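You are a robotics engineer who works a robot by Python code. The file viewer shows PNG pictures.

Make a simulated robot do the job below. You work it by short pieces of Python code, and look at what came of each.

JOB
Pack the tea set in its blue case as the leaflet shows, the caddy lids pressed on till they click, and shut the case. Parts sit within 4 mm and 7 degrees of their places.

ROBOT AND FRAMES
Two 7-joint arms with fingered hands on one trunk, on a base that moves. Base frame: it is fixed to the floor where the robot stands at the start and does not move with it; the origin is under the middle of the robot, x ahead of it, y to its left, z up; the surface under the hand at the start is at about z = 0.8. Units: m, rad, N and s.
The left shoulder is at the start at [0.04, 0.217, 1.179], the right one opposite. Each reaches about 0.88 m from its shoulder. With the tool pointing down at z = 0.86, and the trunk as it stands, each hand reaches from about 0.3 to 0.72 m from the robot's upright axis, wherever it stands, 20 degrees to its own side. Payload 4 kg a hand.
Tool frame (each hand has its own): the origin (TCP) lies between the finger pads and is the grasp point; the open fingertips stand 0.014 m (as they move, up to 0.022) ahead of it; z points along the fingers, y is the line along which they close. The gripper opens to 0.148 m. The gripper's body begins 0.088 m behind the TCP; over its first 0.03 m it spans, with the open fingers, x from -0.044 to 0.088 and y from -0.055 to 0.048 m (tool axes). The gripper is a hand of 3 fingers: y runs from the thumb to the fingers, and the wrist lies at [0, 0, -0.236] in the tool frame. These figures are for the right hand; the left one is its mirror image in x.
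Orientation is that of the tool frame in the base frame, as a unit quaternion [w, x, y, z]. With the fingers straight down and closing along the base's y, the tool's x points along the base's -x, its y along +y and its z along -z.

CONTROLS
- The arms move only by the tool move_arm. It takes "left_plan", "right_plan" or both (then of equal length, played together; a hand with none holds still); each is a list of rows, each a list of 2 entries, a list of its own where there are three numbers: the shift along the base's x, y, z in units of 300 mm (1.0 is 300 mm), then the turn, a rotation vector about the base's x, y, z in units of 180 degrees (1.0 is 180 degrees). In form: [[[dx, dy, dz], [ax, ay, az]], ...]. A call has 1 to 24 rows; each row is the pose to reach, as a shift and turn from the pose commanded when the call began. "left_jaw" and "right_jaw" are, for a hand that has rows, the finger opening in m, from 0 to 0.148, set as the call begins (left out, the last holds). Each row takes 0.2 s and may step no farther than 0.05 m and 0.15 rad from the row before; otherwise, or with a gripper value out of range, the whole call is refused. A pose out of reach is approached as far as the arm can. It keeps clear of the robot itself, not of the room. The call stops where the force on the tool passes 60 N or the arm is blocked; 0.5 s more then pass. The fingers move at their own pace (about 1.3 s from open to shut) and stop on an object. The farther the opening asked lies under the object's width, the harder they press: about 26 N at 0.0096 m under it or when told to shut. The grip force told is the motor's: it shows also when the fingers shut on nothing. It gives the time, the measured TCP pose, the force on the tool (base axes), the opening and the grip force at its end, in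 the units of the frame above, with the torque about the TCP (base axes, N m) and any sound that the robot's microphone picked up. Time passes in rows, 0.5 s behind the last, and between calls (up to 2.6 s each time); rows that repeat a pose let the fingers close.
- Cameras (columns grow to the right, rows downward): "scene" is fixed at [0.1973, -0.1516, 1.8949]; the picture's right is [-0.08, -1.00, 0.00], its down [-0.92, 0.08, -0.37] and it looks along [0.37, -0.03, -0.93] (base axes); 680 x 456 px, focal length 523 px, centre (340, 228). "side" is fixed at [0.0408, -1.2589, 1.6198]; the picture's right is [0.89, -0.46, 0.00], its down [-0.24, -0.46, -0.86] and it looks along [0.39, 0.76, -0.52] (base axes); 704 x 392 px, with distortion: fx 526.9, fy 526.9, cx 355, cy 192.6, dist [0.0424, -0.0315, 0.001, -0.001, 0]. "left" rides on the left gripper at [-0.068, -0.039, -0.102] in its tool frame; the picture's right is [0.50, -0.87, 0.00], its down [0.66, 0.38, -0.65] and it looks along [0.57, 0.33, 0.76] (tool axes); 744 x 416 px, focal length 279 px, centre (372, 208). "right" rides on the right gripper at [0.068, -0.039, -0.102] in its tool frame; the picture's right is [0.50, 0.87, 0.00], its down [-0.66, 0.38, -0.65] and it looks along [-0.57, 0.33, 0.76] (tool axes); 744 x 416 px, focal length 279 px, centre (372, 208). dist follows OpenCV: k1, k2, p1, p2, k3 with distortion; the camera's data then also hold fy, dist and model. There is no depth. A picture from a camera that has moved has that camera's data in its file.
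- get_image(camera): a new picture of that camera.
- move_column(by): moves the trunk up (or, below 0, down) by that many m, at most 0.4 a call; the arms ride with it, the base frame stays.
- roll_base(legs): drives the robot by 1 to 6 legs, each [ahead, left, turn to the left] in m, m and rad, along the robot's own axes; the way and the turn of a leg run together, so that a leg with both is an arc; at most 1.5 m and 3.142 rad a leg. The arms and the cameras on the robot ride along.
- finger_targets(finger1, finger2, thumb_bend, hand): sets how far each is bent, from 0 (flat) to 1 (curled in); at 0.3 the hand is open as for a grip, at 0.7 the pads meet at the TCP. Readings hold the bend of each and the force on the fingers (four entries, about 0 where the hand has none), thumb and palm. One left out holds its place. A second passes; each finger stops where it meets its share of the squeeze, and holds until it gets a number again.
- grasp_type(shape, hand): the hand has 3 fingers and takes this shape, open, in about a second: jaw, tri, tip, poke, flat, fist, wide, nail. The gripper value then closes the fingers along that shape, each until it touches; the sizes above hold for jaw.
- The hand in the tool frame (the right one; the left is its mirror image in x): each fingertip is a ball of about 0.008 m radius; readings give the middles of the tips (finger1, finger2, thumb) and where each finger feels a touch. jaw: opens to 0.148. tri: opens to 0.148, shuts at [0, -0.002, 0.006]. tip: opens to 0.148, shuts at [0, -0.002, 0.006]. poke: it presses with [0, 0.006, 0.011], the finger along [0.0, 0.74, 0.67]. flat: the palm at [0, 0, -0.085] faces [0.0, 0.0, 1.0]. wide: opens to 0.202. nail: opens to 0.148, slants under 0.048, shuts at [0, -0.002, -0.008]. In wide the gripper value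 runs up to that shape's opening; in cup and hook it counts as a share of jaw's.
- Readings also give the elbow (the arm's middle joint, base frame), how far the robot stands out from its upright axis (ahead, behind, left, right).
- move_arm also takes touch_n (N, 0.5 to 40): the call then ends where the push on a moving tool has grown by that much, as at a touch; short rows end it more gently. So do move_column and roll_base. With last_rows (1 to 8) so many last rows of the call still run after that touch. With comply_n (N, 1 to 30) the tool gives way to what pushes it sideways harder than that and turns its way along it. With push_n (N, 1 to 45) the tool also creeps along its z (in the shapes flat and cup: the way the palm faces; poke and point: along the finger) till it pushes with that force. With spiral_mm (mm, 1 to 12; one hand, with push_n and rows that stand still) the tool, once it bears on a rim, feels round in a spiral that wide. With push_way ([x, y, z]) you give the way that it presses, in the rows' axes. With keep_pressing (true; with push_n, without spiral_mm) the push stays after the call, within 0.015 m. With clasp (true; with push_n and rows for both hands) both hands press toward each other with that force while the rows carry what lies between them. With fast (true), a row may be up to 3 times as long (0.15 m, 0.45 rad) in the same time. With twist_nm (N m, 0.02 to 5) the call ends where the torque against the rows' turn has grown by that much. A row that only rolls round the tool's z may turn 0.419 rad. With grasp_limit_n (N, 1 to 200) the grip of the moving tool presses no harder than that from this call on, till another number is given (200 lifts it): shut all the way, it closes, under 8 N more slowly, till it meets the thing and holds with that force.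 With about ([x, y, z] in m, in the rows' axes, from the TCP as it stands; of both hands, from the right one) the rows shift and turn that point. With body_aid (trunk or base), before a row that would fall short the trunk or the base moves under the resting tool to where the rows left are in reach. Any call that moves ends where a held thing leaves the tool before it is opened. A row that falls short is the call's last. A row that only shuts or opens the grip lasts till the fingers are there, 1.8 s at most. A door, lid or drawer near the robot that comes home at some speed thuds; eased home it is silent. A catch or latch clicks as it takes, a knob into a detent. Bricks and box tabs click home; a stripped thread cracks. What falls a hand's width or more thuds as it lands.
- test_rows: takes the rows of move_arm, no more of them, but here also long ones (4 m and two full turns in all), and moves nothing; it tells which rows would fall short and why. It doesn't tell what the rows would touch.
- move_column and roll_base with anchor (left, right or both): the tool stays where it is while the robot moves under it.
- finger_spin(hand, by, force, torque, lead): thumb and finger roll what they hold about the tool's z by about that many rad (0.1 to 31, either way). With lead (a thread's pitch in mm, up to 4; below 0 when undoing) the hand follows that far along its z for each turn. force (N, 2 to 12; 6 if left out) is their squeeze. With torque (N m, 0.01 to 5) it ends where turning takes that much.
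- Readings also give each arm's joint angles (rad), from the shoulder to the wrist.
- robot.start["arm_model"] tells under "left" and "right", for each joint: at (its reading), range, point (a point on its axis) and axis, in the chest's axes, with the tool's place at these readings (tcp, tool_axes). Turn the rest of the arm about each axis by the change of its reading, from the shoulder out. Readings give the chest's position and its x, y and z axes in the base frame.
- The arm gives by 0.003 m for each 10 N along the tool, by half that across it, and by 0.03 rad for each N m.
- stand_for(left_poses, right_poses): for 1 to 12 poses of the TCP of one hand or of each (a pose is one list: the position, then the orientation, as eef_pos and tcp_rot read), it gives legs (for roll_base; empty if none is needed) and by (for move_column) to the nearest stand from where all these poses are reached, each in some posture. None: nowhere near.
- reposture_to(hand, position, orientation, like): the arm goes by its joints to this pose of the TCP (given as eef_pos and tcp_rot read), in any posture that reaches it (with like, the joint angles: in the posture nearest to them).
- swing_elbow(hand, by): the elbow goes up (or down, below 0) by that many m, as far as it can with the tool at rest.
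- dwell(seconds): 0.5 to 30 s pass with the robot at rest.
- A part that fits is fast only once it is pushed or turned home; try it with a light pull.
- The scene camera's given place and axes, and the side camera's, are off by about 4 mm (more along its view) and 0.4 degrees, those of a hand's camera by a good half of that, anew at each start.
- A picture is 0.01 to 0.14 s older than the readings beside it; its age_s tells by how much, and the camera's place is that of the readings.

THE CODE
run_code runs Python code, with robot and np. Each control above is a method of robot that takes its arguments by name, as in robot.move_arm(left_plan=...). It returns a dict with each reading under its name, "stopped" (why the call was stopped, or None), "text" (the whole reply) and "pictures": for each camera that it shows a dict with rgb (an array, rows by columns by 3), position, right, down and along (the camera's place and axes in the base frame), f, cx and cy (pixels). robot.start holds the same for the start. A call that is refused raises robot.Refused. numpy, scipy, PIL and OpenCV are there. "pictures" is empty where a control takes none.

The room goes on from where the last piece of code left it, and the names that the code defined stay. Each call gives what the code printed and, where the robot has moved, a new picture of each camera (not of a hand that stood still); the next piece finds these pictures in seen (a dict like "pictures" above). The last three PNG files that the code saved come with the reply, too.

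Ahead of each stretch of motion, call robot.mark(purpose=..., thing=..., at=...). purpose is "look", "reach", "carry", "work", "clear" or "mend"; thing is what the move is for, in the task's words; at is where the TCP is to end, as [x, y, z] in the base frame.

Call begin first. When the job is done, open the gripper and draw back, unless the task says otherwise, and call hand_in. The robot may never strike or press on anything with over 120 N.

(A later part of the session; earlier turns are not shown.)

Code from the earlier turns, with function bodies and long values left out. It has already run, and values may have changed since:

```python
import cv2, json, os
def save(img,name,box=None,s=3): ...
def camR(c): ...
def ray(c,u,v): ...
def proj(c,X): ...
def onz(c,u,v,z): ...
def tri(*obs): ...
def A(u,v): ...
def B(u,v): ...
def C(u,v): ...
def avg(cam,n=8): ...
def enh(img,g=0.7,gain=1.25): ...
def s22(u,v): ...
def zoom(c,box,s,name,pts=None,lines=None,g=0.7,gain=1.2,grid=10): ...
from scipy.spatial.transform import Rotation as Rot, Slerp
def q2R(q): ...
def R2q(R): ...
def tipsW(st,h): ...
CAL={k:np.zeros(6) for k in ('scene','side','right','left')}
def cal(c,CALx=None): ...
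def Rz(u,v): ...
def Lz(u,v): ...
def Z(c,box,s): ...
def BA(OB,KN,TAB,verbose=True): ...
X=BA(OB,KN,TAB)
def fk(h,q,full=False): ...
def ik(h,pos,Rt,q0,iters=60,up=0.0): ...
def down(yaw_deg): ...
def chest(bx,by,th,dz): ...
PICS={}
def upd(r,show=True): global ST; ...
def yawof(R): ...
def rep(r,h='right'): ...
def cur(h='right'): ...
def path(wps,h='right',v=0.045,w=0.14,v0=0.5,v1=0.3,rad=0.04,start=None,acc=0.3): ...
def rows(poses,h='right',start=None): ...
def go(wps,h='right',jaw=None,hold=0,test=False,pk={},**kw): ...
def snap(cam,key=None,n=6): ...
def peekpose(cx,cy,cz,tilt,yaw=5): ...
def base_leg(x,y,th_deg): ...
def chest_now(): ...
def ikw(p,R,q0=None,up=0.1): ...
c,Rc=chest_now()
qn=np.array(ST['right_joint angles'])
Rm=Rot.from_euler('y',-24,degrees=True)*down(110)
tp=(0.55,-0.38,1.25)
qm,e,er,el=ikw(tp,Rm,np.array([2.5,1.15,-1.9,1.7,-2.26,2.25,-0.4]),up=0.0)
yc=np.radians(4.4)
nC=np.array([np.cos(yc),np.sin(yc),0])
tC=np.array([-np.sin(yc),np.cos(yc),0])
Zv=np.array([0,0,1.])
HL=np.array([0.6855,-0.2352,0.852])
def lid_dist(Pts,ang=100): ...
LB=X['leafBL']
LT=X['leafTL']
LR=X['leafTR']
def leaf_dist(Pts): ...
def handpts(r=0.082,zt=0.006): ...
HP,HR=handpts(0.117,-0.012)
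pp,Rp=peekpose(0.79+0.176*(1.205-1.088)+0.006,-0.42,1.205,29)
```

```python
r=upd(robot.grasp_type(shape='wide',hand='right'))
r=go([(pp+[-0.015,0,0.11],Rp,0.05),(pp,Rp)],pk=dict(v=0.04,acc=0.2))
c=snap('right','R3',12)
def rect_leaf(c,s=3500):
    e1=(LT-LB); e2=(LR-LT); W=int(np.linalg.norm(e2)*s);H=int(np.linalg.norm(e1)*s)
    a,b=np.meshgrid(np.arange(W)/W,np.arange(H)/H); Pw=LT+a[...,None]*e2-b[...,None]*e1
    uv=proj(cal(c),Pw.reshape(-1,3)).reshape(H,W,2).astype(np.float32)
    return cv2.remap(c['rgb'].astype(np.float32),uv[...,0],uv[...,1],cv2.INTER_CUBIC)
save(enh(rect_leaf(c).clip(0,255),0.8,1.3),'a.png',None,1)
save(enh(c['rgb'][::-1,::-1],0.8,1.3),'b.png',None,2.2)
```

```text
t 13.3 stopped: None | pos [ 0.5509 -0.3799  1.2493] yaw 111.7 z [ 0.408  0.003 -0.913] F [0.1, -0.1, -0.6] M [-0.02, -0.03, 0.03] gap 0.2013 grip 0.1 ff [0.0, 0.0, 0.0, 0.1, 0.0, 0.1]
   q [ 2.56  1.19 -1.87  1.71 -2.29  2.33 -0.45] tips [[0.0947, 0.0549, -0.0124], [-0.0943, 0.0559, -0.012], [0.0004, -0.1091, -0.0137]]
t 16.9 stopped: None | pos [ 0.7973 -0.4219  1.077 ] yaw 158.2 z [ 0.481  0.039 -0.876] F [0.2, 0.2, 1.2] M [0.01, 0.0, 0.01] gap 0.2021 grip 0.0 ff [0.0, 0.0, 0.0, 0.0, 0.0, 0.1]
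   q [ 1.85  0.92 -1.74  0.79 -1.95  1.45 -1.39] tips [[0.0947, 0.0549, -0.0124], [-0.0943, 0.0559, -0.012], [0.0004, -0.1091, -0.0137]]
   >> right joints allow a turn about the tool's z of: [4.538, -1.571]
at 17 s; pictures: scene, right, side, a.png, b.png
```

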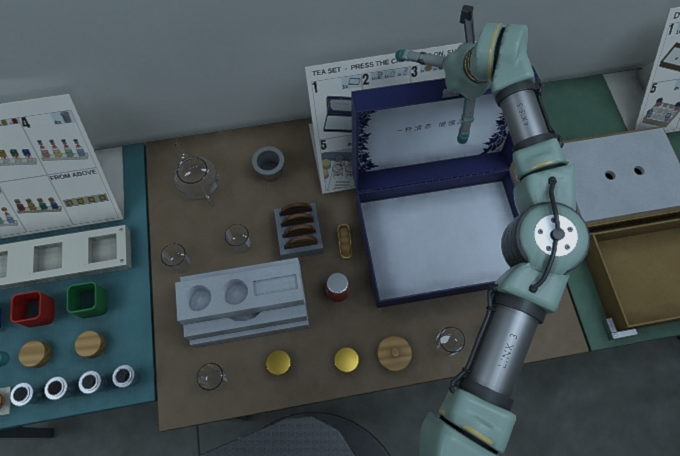

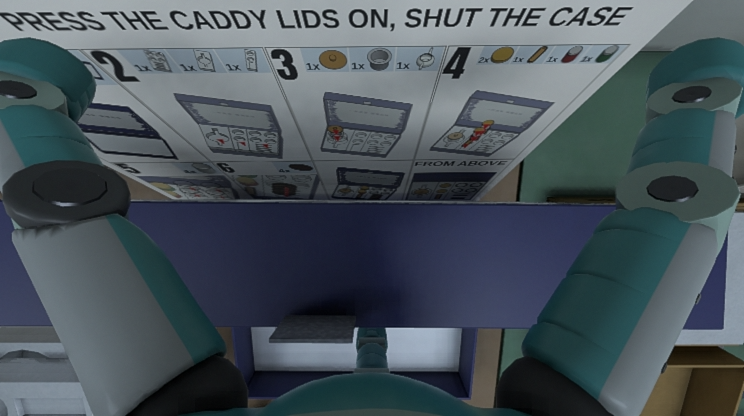

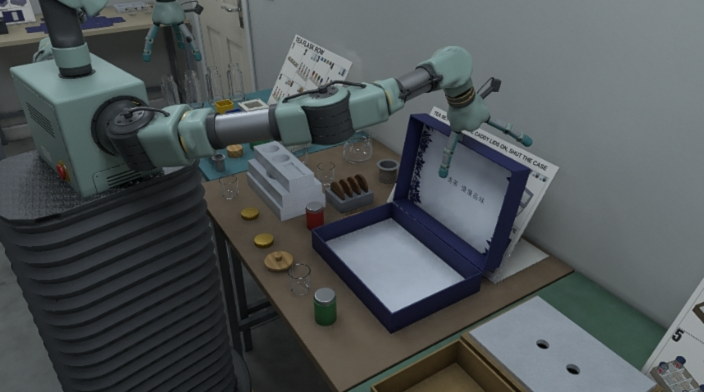

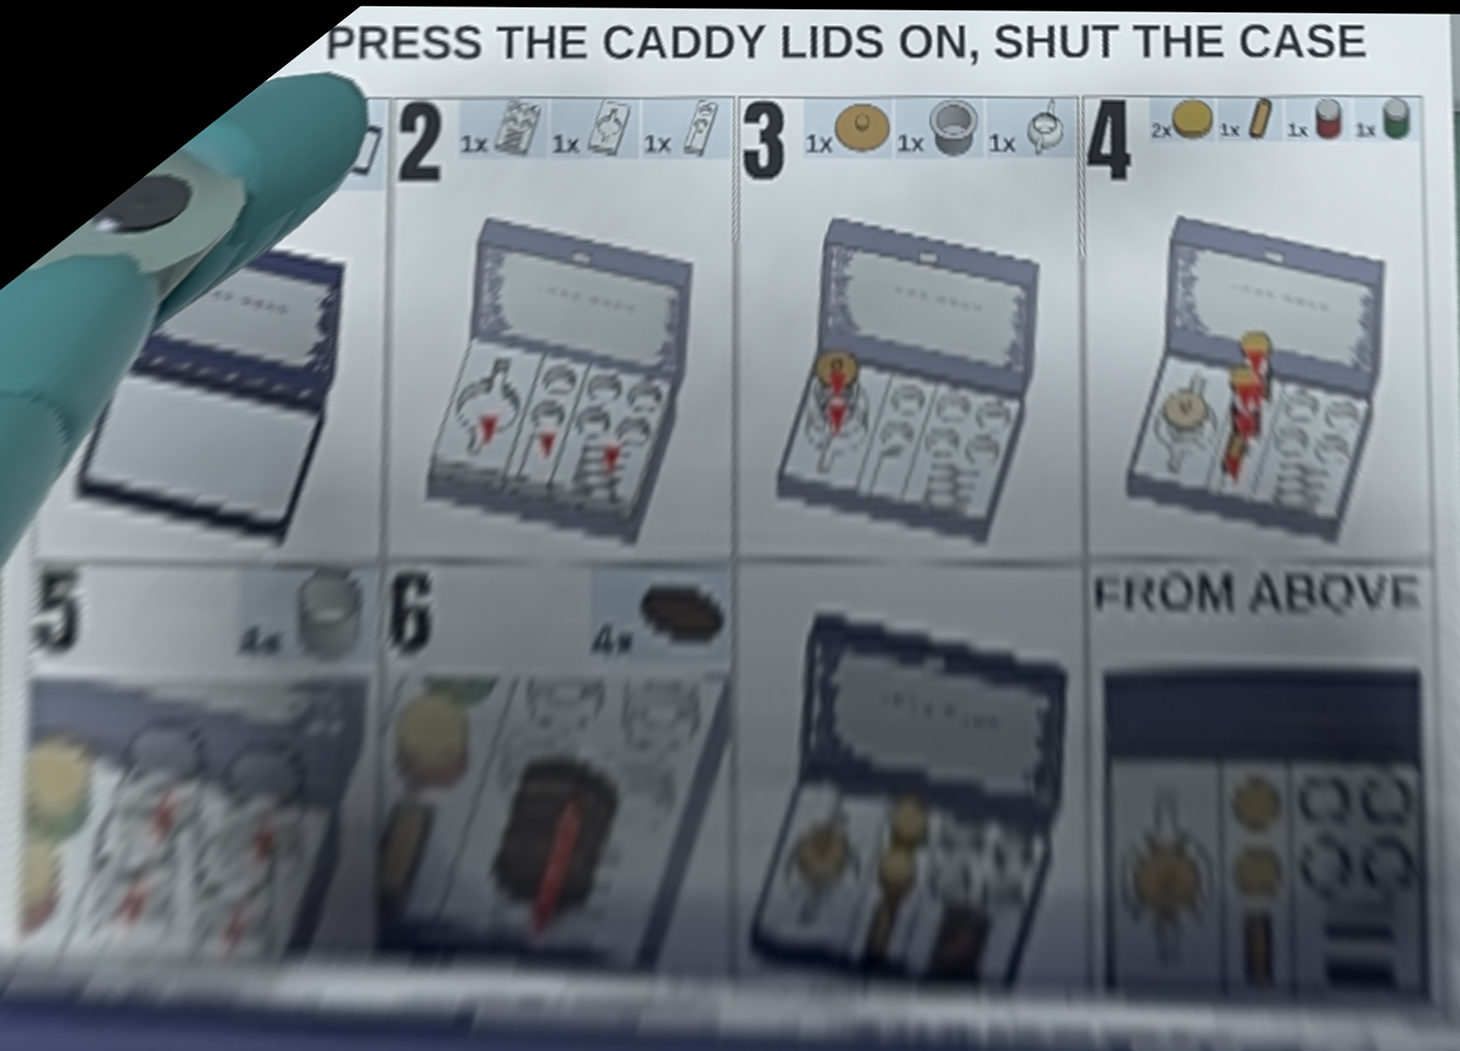

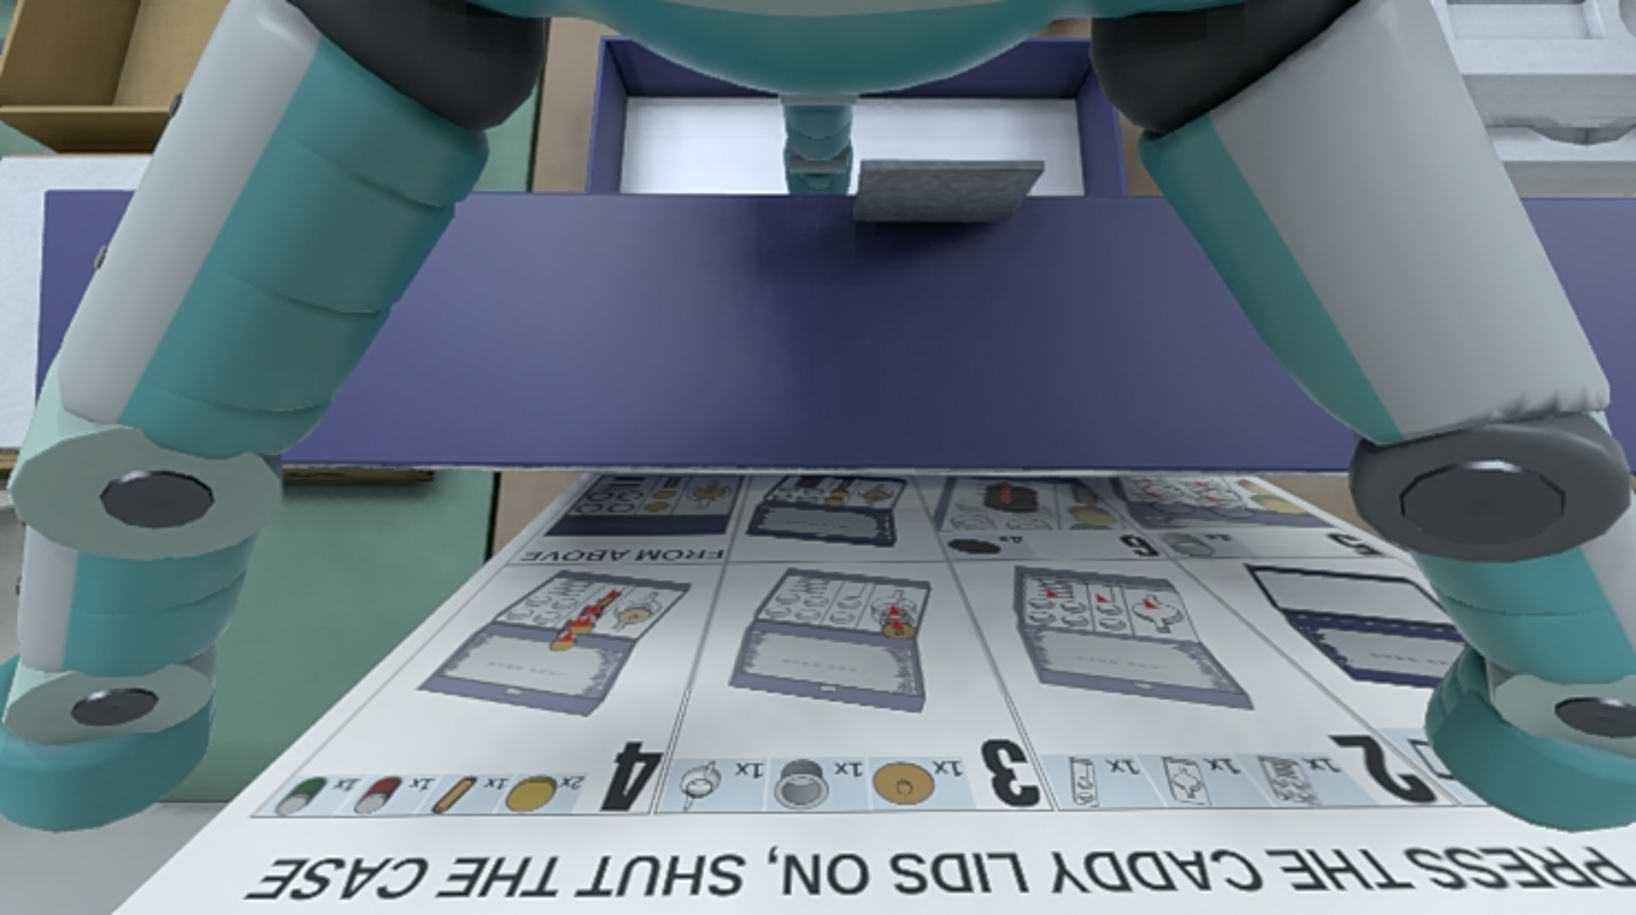

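```python
c=snap('right','R3',24); snap('scene','S4'); snap('side','D4')
RL=rect_leaf(c,7000).clip(0,255)
save(enh(RL[170:1120,780:2200],0.9,1.2),'a.png',None,1)
save(enh(RL[170:1120,2150:2900],0.9,1.2),'b.png',None,1.2)
save(enh(RL[1120:2050,1450:2900],0.6,1.5),'c.png',None,1)
```

```text
at 17 s; pictures: a.png, b.png, c.png
```

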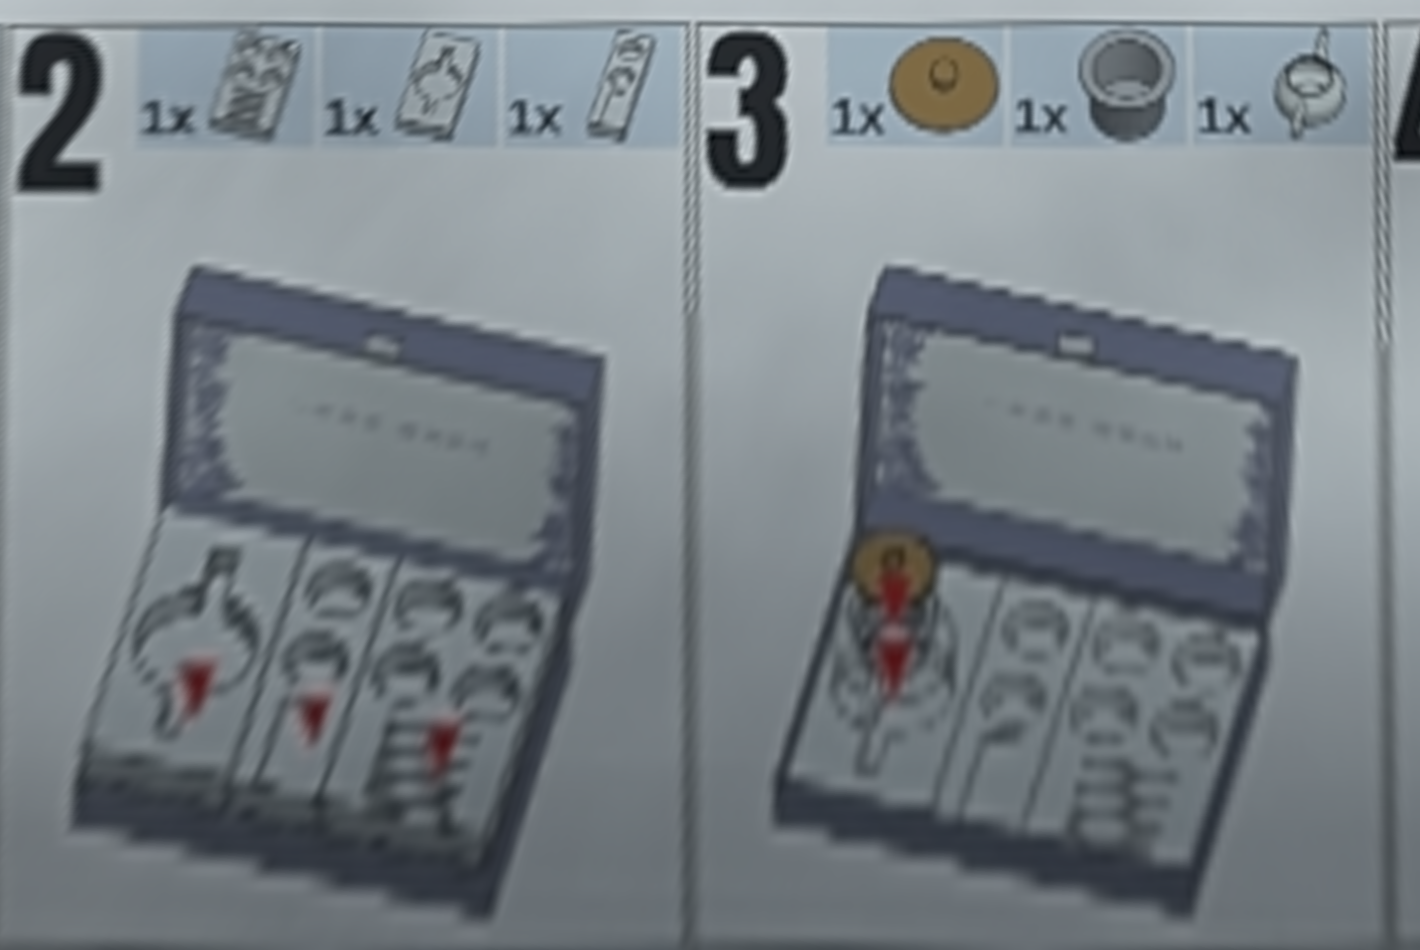

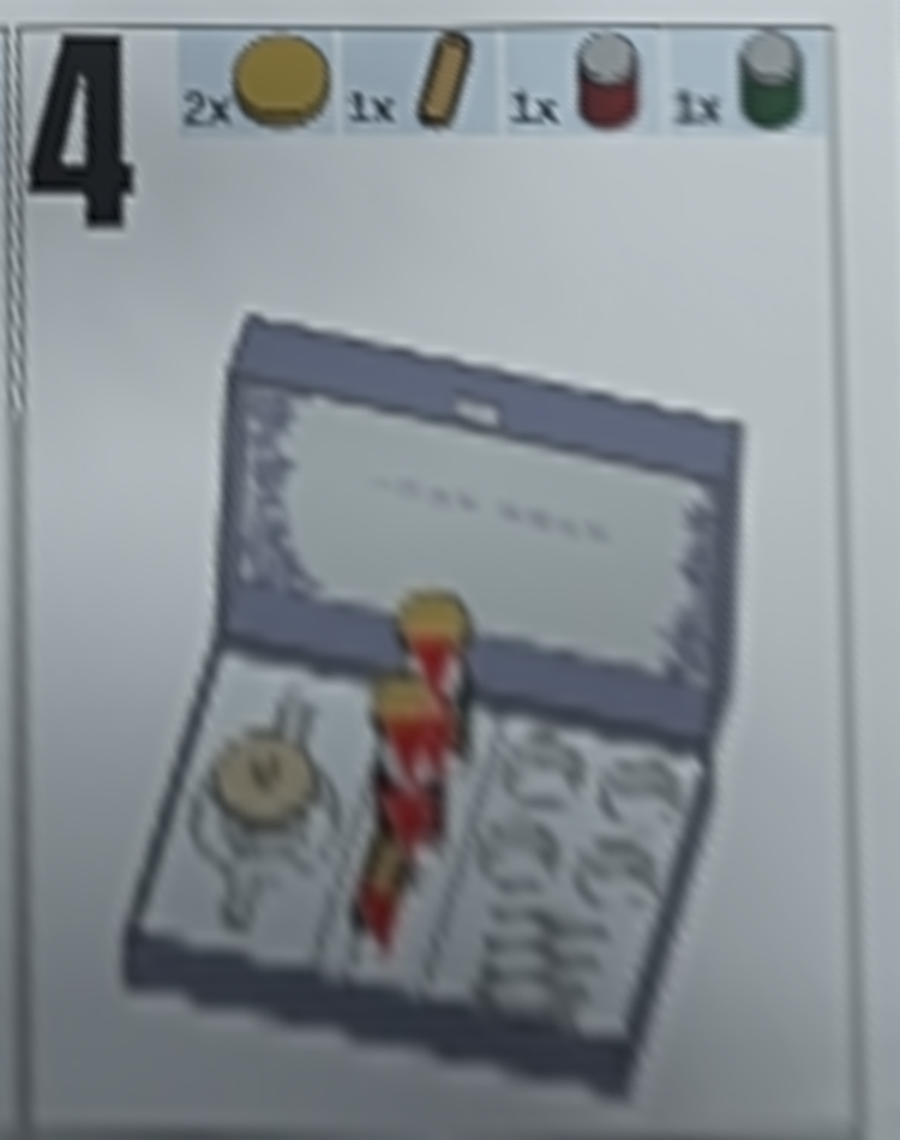

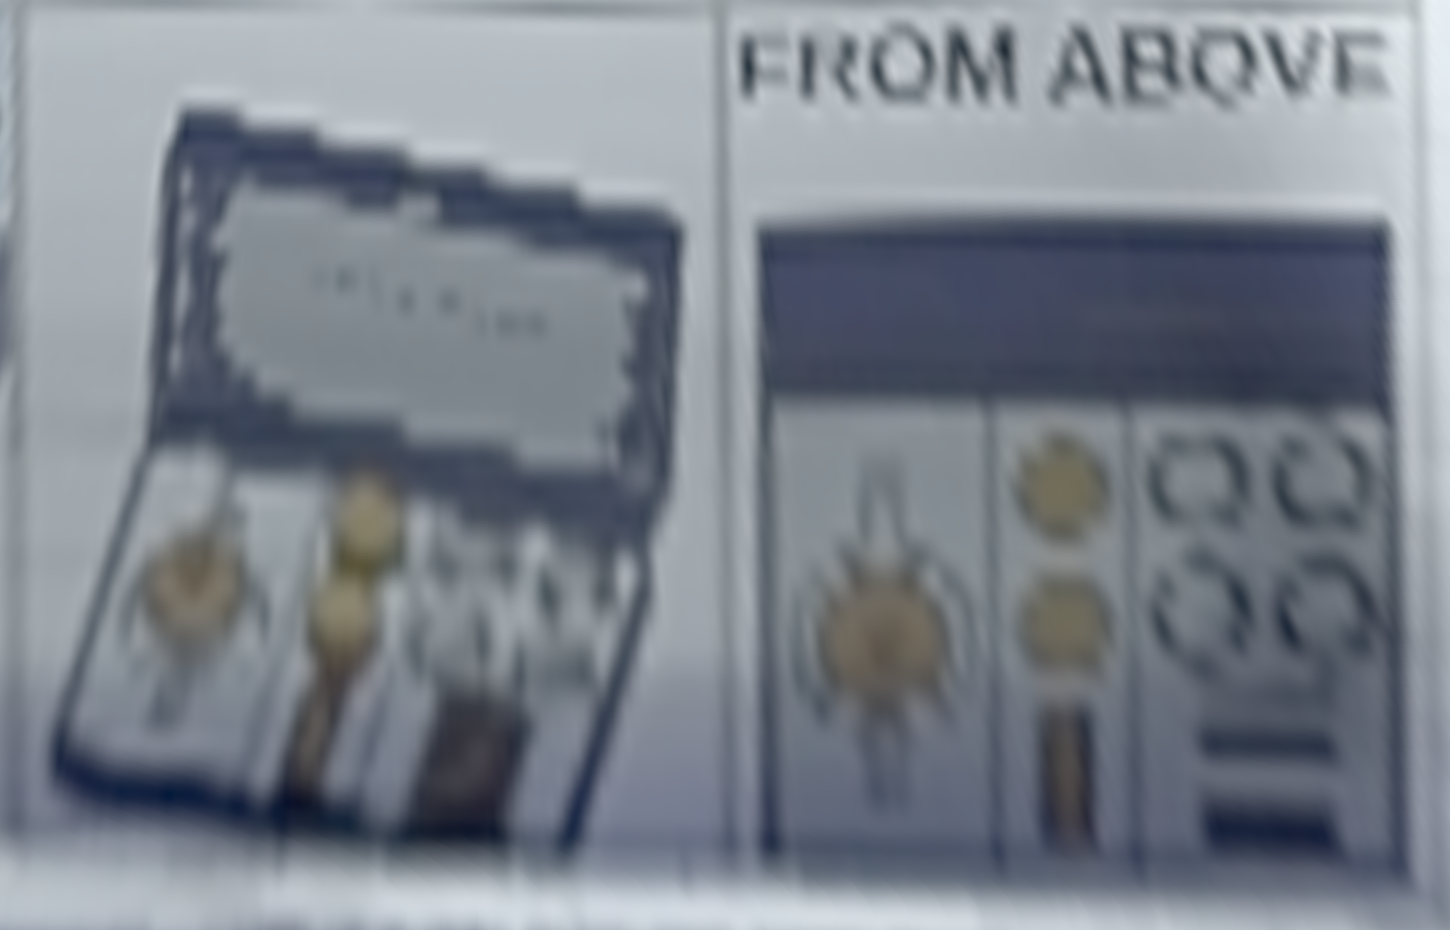

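```python
for k,c in PICS.items():
    if c['name'] in('right','left'):
        h=c['name']; p=np.array(c['st'][h+'_eef_pos']); R=q2R(c['st'][h+'_tcp_rot'])
        print(k,R.inv().apply(c['position']-p)*1000,R.inv().apply(c['right']),R.inv().apply(c['along']))
zoom(PICS['S3'],(340,160,560,320),6.5,'a.png',g=0.6)
zoom(PICS['R2'],(170,0,620,340),3.3,'b.png',g=0.6,grid=20)
zoom(PICS['R1'],(200,0,660,320),3.3,'c.png',g=0.6,grid=20)
```

```text
R0 [  67.3  -39.2 -103.7] [ 0.4988  0.8667 -0.0015] [-0.5672  0.3277  0.7555]
L0 [-68.0003 -40.6    -99.9362] [ 0.4987 -0.8668  0.001 ] [0.5664 0.3268 0.7565]
L1 [ -67.8218  -40.3454 -100.4403] [ 0.5016 -0.8651  0.0015] [0.5642 0.3283 0.7577]
R1 [  67.8368  -40.8677 -103.1788] [0.5007 0.8656 0.0005] [-0.5667  0.3273  0.7561]
R2 [  68.8645  -39.4168 -102.0174] [ 0.4991  0.8665 -0.0008] [-0.5683  0.328   0.7547]
R3 [  68.6128  -40.2019 -102.688 ] [0.5001 0.866  0.001 ] [-0.5668  0.3265  0.7565]
at 17 s; pictures: a.png, b.png, c.png
```

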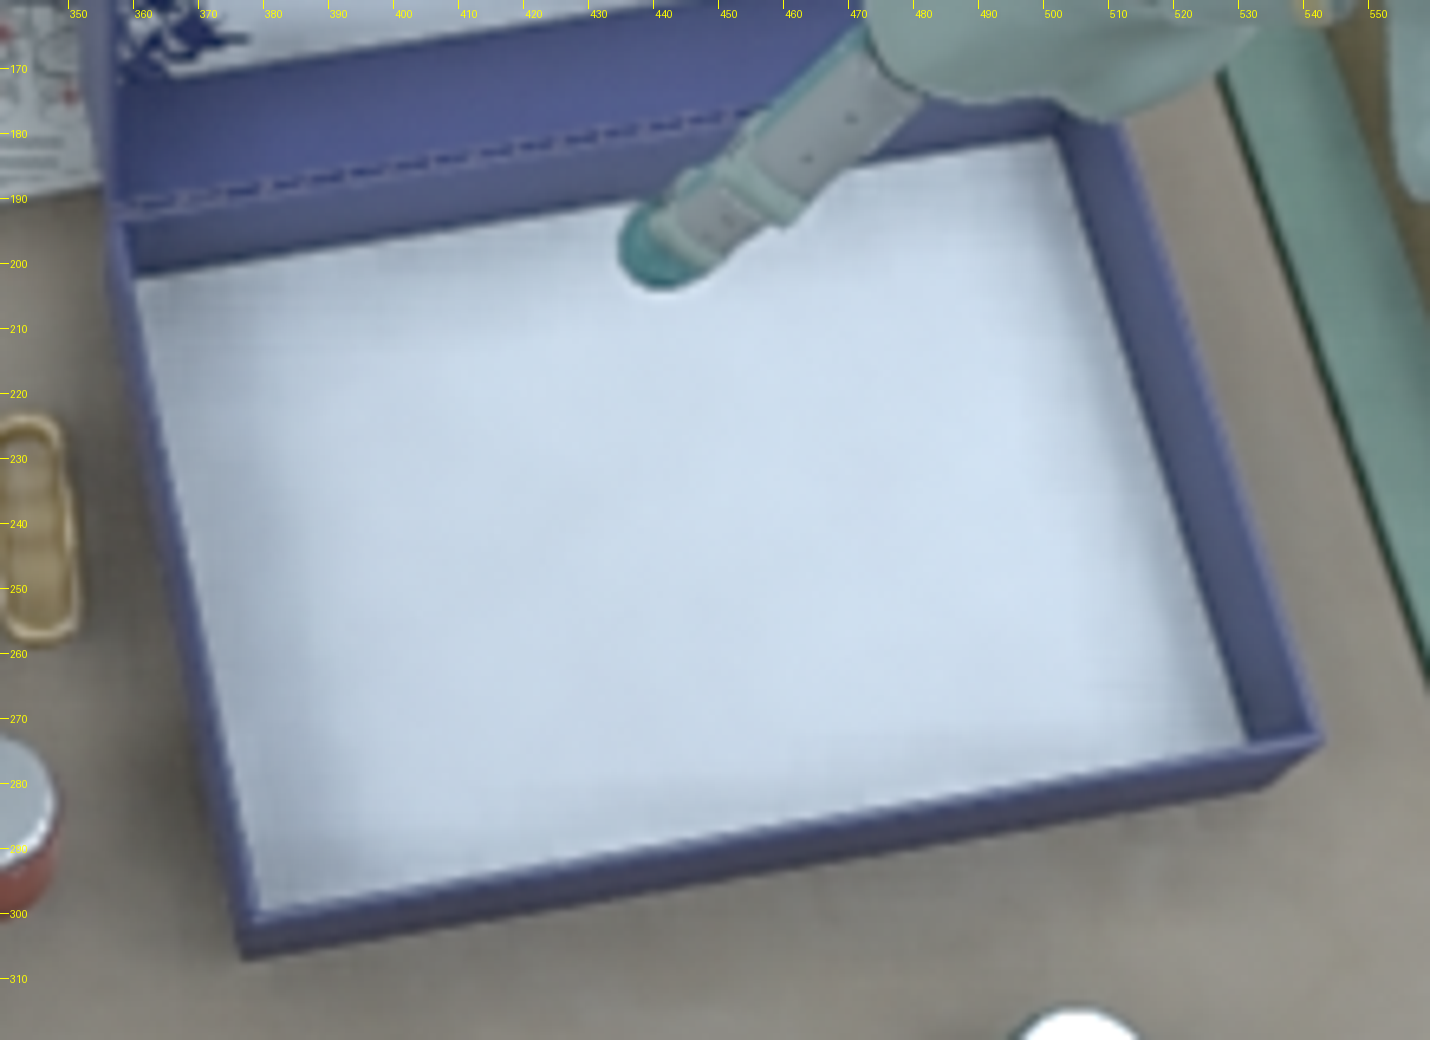

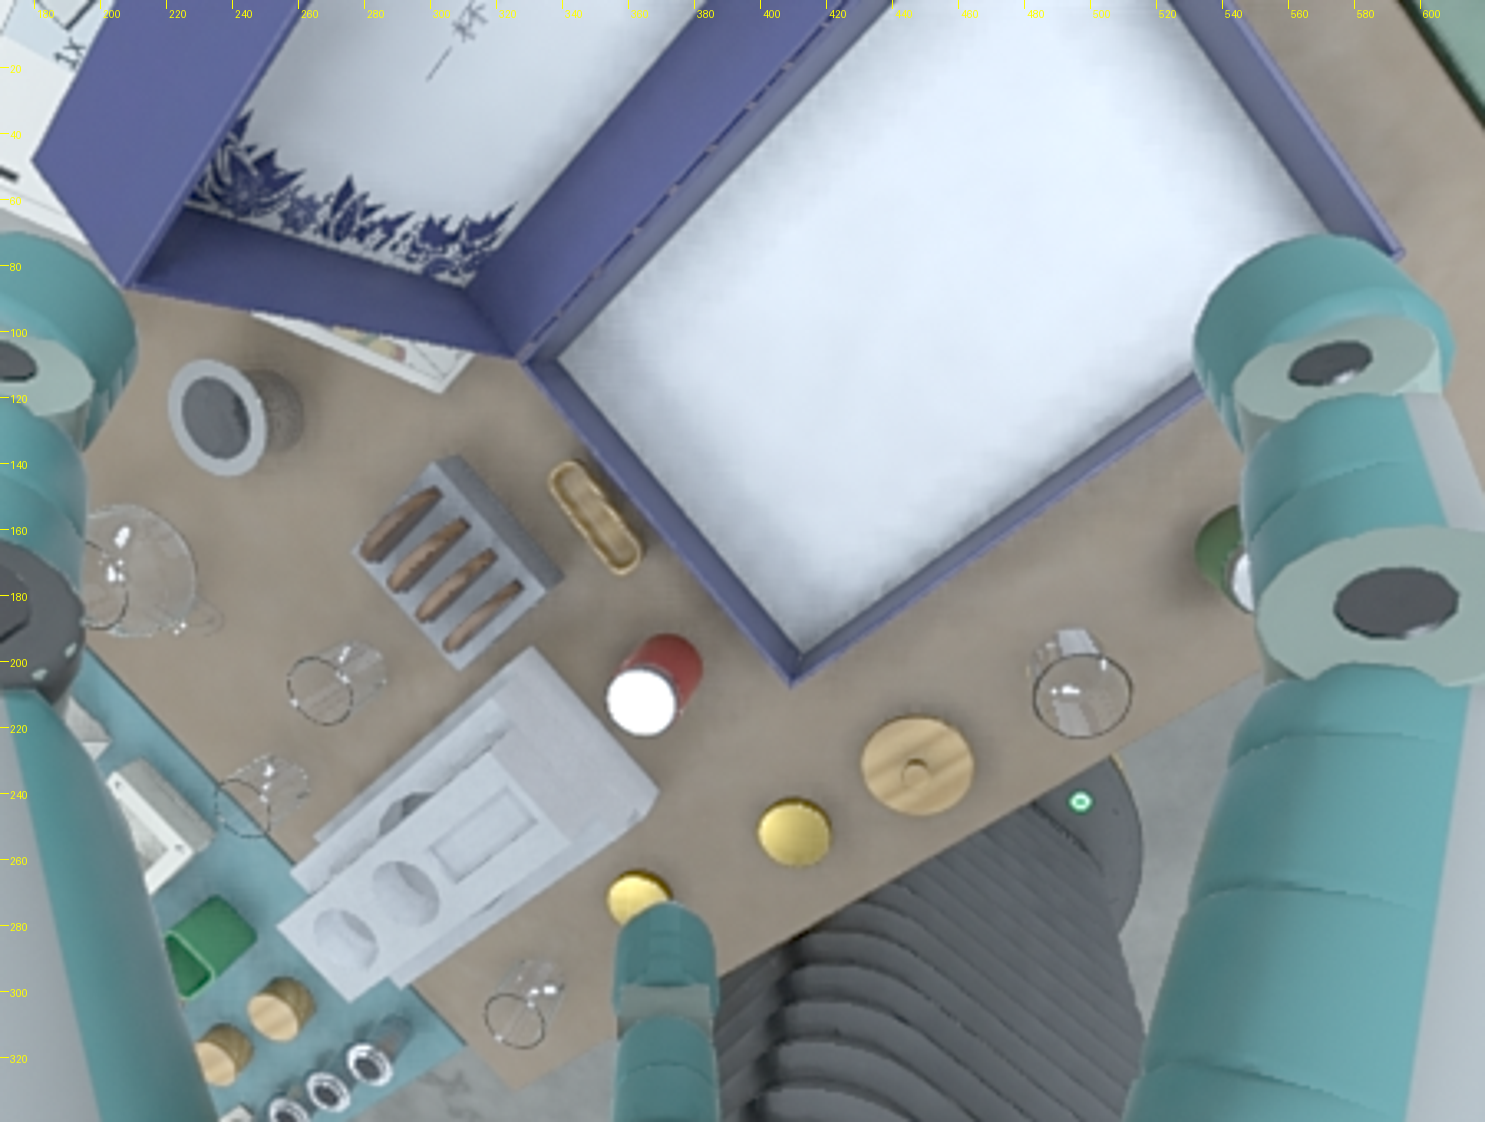

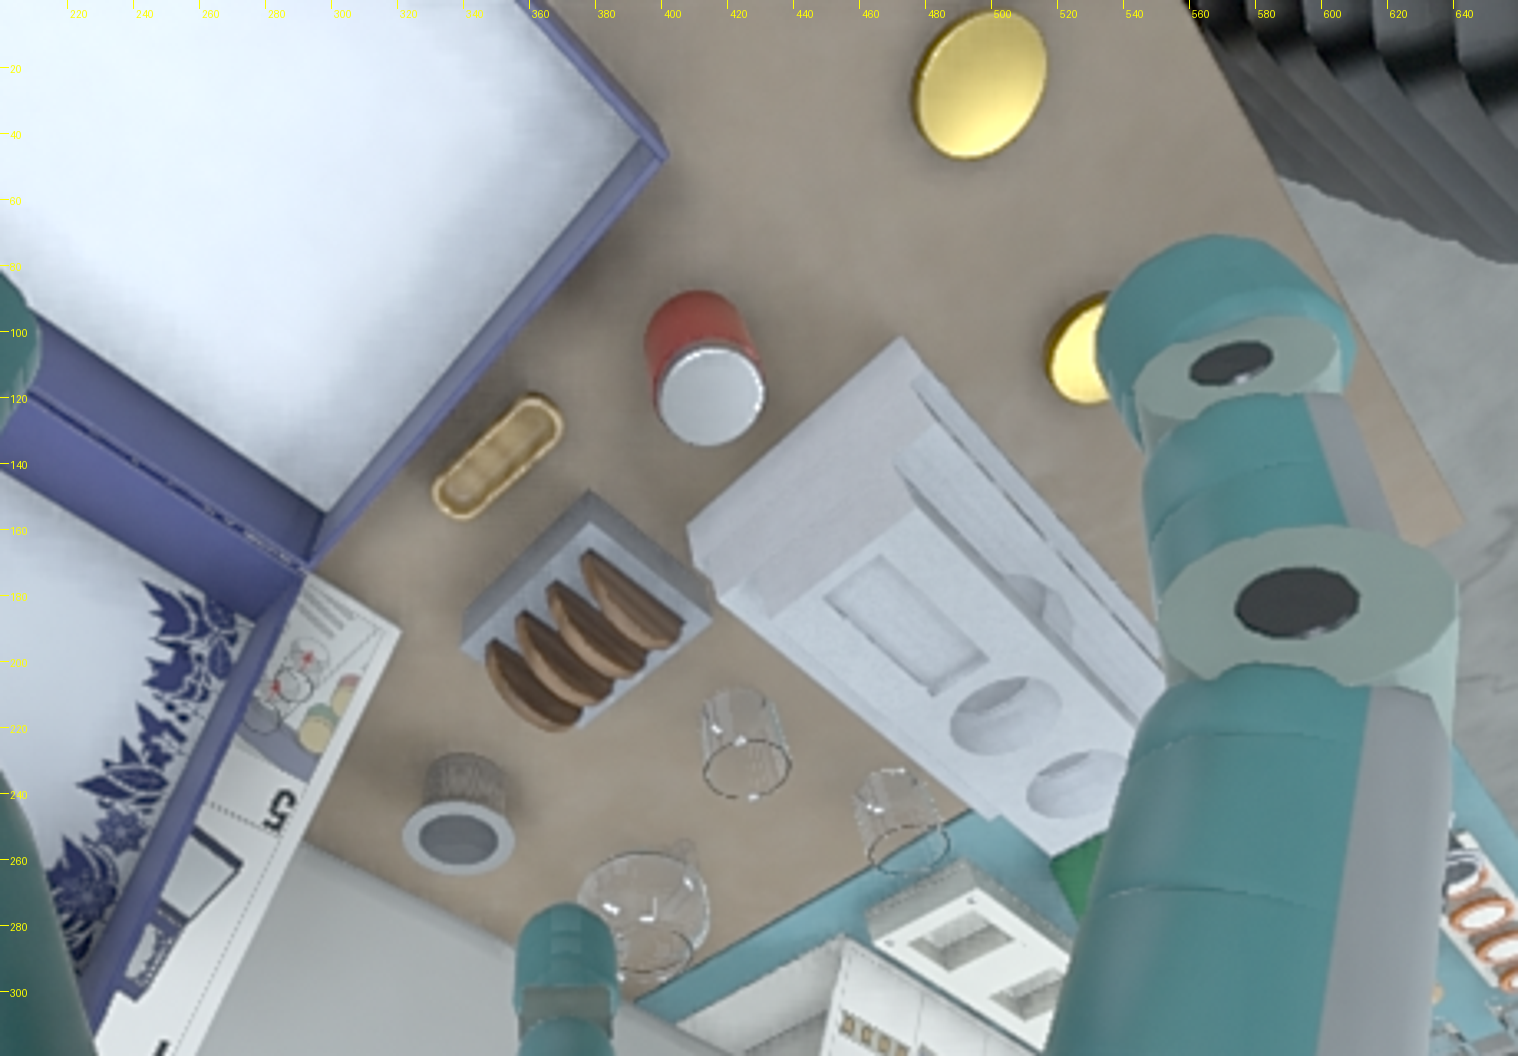

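```python
from scipy.ndimage import map_coordinates, gaussian_filter1d
from scipy.optimize import least_squares
def handmask(c):
    m=np.zeros(c['rgb'].shape[:2],np.uint8)
    if c['name'] in('scene','side'):
        for pl in c.get('occ',[]): cv2.fillPoly(m,[np.array(pl,np.int32)],1)
        return m
    h=c['name']; tips=np.array(c['st'][h+'_fingertips']); sg=1 if h=='right' else -1
    Rc=np.array([[.5*sg,.866,0],[-.655*sg,.378,-.655],[-.567*sg,.327,.756]]); Rc[0]=[.5,.866*sg,0]; pc=np.array([.068*sg,-.039,-.102])
    for t in tips:
        r=np.linalg.norm(t[:2]); u=t[:2]/r
        for f in np.linspace(0,1,40):
            rr=0.034+(r+0.002-0.034)*f+0.008*np.sin(np.pi*f); P3=np.r_[u*rr,-0.088+(t[2]+0.088)*f]; q=Rc@(P3-pc)
            cv2.circle(m,(int(372+279.2*q[0]/q[2]),int(208+279.2*q[1]/q[2])),int(279.2*0.0115*np.linalg.norm(q)/q[2]**2)+2,1,-1)
    m[368:,230:520]=1
    for pl in c.get('occ',[]): cv2.fillPoly(m,[np.array(pl,np.int32)],1)
    return m
PR={}   # parameters
SG={}   # prior (mean, sigma)
def par(n,v,s=None): PR[n]=float(v); SG[n]=(float(v),s) if s else None
def calp(key,p):
    c=PICS[key]; n=c['name']; d=np.array([p[n+str(i)] for i in range(6)])
    if key+'_0' in p: d=d+np.array([p[key+'_'+str(i)] for i in range(6)])
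    return cal(c,{n:d})
for k in CAL:
    s=1 if k in('scene','side') else .55
    for i in range(6): par(k+str(i),CAL[k][i]); SG[k+str(i)]=(0,s*[.004,.004,.006,.007,.007,.007][i])
def picnoise(key,sp=0.0004,sr=0.0008):
    for i in range(6): par(key+'_'+str(i),0,sp if i<3 else sr)
def frame(p,o):
    a=p[o+'a']; return np.array([p[o+'x'],p[o+'y'],0]),np.array([np.cos(a),np.sin(a),0]),np.array([-np.sin(a),np.cos(a),0])
def seg(a,b,s): return a+(b-a)*np.asarray(s)[:,None]
def rectedge(O,n,t,hn,ht,z,side,s):
    cs={'B':((hn,ht),(hn,-ht)),'F':((-hn,ht),(-hn,-ht)),'L':((-hn,ht),(hn,ht)),'R':((-hn,-ht),(hn,-ht))}[side]
    return seg(*[O+n*u+t*v+Zv*z for u,v in cs],s)
def circ(x,y,z,r,s): s=np.asarray(s)*2*np.pi; return np.stack([x+r*np.cos(s),y+r*np.sin(s),z+0*s],1)
def case_edge(kind,side,lev):
    def f(p,s):
        O,n,t=frame(p,'c'); w=p['cw'] if kind=='o' else 0
        return rectedge(O,n,t,p['cW']/2+w,p['cL']/2+w,{'top':p['cz'],'floor':p['cf'],'tab':p['zt']}[lev],side,s)
    return f
def measure(key,fn,s,w=2.5,mode='edge',thr=4,pol=0,p=None):
    p=p or PR; c=calp(key,p); s=np.asarray(s,float); uv=proj(c,fn(p,s)); tg=proj(c,fn(p,s+1e-4))-uv; tg/=np.linalg.norm(tg,axis=1)[:,None]; nr=np.stack([-tg[:,1],tg[:,0]],1)
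    C_=PICS[key]
    if 'mask' not in C_: C_['mask']=handmask(C_)
    if 'lin' not in C_: C_['lin']=(C_['rgb']/255.)**1.0*255
    H,W=C_['mask'].shape; d=np.arange(-w-2,w+2.01,0.2); out=[]
    front=((fn(p,s)-c['position'])@c['along'])>0.02
    for i in range(len(s)):
        u,v=uv[i]
        if not(front[i] and 3<u<W-4 and 3<v<H-4) or C_['mask'][int(v+.5),int(u+.5)]: continue
        G=uv[i]+d[None,:,None]*nr[i]+np.array([-1.5,-.75,0,.75,1.5])[:,None,None]*tg[i]
        pr=np.stack([map_coordinates(C_['lin'][...,k],[G[...,1],G[...,0]],order=1,mode='nearest').mean(0) for k in range(3)],1)
        if mode=='edge':
            g=gaussian_filter1d(pr,2.5,axis=0,order=1)/0.2; m=np.linalg.norm(g,axis=1)/1.73
            if pol: m=m*(np.sign(g.sum(1))==pol)
        else: m=gaussian_filter1d(pr.mean(1),3.5,order=2)/0.04*(1 if mode=='dark' else -1)
        ok=np.abs(d)<=w; j=np.argmax(np.where(ok,m,-1e9))
        if m[j]<thr or m[j]<m[j-1] or m[j]<m[j+1]: continue
        dd=d[j]+0.2*0.5*(m[j-1]-m[j+1])/(m[j-1]-2*m[j]+m[j+1]-1e-9)
        out.append((s[i],*(uv[i]+dd*nr[i]),*nr[i]))
    return np.array(out).reshape(-1,5)
def fit(specs,free,iters=(3,2,1.5),ptobs=[],verbose=True,sig=0.3,commit=True):
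    """specs: (key,label,fn,s,kw)"""
    p=dict(PR)
    for w in iters:
        ob=[(k,l,fn,measure(k,fn,s,w=w*kw.get('ws',1),p=p,**{a:b for a,b in kw.items() if a not in('ws','sig')}),kw.get('sig',sig)) for k,l,fn,s,kw in specs]; ob=[o for o in ob if len(o[3])>=2]
        def parts(x):
            q=dict(p); q.update(zip(free,x)); cc={k:calp(k,q) for k in set([o[0] for o in ob]+[o[0] for o in ptobs])}
            return q,cc,[((proj(cc[k],fn(q,m[:,0]))-m[:,1:3])*m[:,3:5]).sum(1) for k,l,fn,m,sg in ob]
        def res(x):
            q,cc,rs=parts(x); R_=[]
            for r,o in zip(rs,ob):
                z=r/o[4]; R_.append(np.sign(z)*np.sqrt(np.log1p(z*z))*min(1,np.sqrt(8/len(r))))
            R_+=[(proj(cc[k],f(q))[0]-[u,v])/sg for k,f,u,v,sg in ptobs]
            R_.append([(q[n]-SG[n][0])/SG[n][1] for n in free if SG.get(n)])
            return np.concatenate(R_)
        sol=least_squares(res,[p[n] for n in free],x_scale=1e-3,diff_step=None,max_nfev=25); p.update(zip(free,sol.x))
    q,cc,rs=parts(sol.x); sd=np.sqrt(np.diag(np.linalg.pinv(sol.jac.T@sol.jac)))
    if commit: PR.update(p)
    if verbose:
        print(', '.join('%s=%.4f(%.1f)'%(n,p[n],s*1000) for n,s in zip(free,sd) if '_' not in n or verbose>2))
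        if verbose>1: print('; '.join('%s %s n%d %.2f/%.2f'%(o[0],o[1],len(r),np.median(r),np.median(np.abs(r-np.median(r)))) for r,o in zip(rs,ob)))
    fit.ob=ob; fit.p=p
    for k in CAL: CAL[k]=np.array([PR[k+str(i)] for i in range(6)])
    return p
def show(key,box,s,name,extra=[],g=0.7,gain=1.2,p=None,ob=True):
    p=p or fit.p; c=calp(key,p); pts=[];lines=[proj(c,e) for e in extra]
    for k,l,fn,m,sg in (fit.ob if ob else []):
        if k==key: pts+=list(m[:,1:3]); lines.append(proj(c,fn(p,np.linspace(m[:,0].min(),m[:,0].max(),60))))
    zoom(PICS[key],box,s,name,pts=pts,lines=lines,g=g,gain=gain,grid=20)
par('zt',0.80,0.002); par('cx',0.5765);par('cy',-0.4165);par('ca',np.radians(4.4));par('cW',0.242);par('cL',0.340);par('cw',0.003,0.001);par('cz',0.850);par('cf',0.803,0.002)
def case_specs(key,sides='BFLR',outer=True,N=24,rng=(0.06,0.94)):
    O,n,t=frame(PR,'c'); cp=PICS[key]['position']-O; out=[]; s=np.linspace(*rng,N)
    for sd in sides:
        d={'B':cp@n-PR['cW']/2,'F':-cp@n-PR['cW']/2,'L':cp@t-PR['cL']/2,'R':-cp@t-PR['cL']/2}[sd]
        out.append((key,'ci'+sd,case_edge('i',sd,'top' if d>0 else 'floor'),s,dict(thr=12)))
        if outer and sd!='B' and abs(d)>0.06: out.append((key,'co'+sd,case_edge('o',sd,'tab' if d>0 else 'top'),s,dict(thr=4,sig=0.5,ws=.7)))
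    return out
for k in ('R0','R1','R2','R3','L0','L1'): picnoise(k)
PICS['S3']['occ']=[[(430,185),(470,160),(490,160),(490,185),(460,210),(430,210)]]
sp=case_specs('S3')+case_specs('D3',rng=(.15,.85))+case_specs('R0')+case_specs('R1')+case_specs('R2')
p=fit(sp,['cx','cy','ca','cW','cL','cz'],iters=(5,3),verbose=2)
show('R2',(170,0,620,340),3.3,'a.png'); show('R1',(100,0,560,320),3.3,'b.png'); show('D3',(290,180,500,350),6,'c.png')
```

```text
cx=0.5759(0.1), cy=-0.4180(0.1), ca=0.0814(0.8), cW=0.2405(0.2), cL=0.3401(0.1), cz=0.8532(0.2)
S3 ciB n13 -0.58/0.02; S3 ciF n24 -0.60/0.08; S3 coF n24 -0.69/0.10; S3 ciL n22 -0.02/0.04; S3 coL n5 -0.13/0.06; S3 ciR n24 -0.05/0.03; S3 coR n23 0.71/0.39; D3 ciB n24 -0.35/0.04; D3 ciF n24 -0.70/0.11; D3 coF n24 -0.81/0.05; D3 ciL n24 -0.05/0.04; D3 coL n24 -0.44/0.12; D3 ciR n23 0.09/0.02; D3 coR n24 -0.30/0.06; R0 ciB n19 0.21/0.03; R0 ciF n23 0.38/0.12; R0 coF n22 -0.16/0.09; R0 ciL n23 0.08/0.04; R0 coL n24 0.49/0.15; R0 ciR n7 0.59/0.04; R0 coR n8 -0.10/0.12; R1 ciB n17 -0.20/0.08; R1 ciF n4 0.03/0.02; R1 ciL n24 -0.07/0.10; R1 coL n24 0.48/0.19; R2 ciB n18 0.26/0.08; R2 ciF n19 0.68/0.08; R2 coF n15 1.64/0.29; R2 ciL n24 -0.24/0.06; R2 coL n23 0.04/0.22; R2 ciR n10 -0.22/0.06; R2 coR n10 1.71/0.14
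at 17 s; pictures: a.png, b.png, c.png
```

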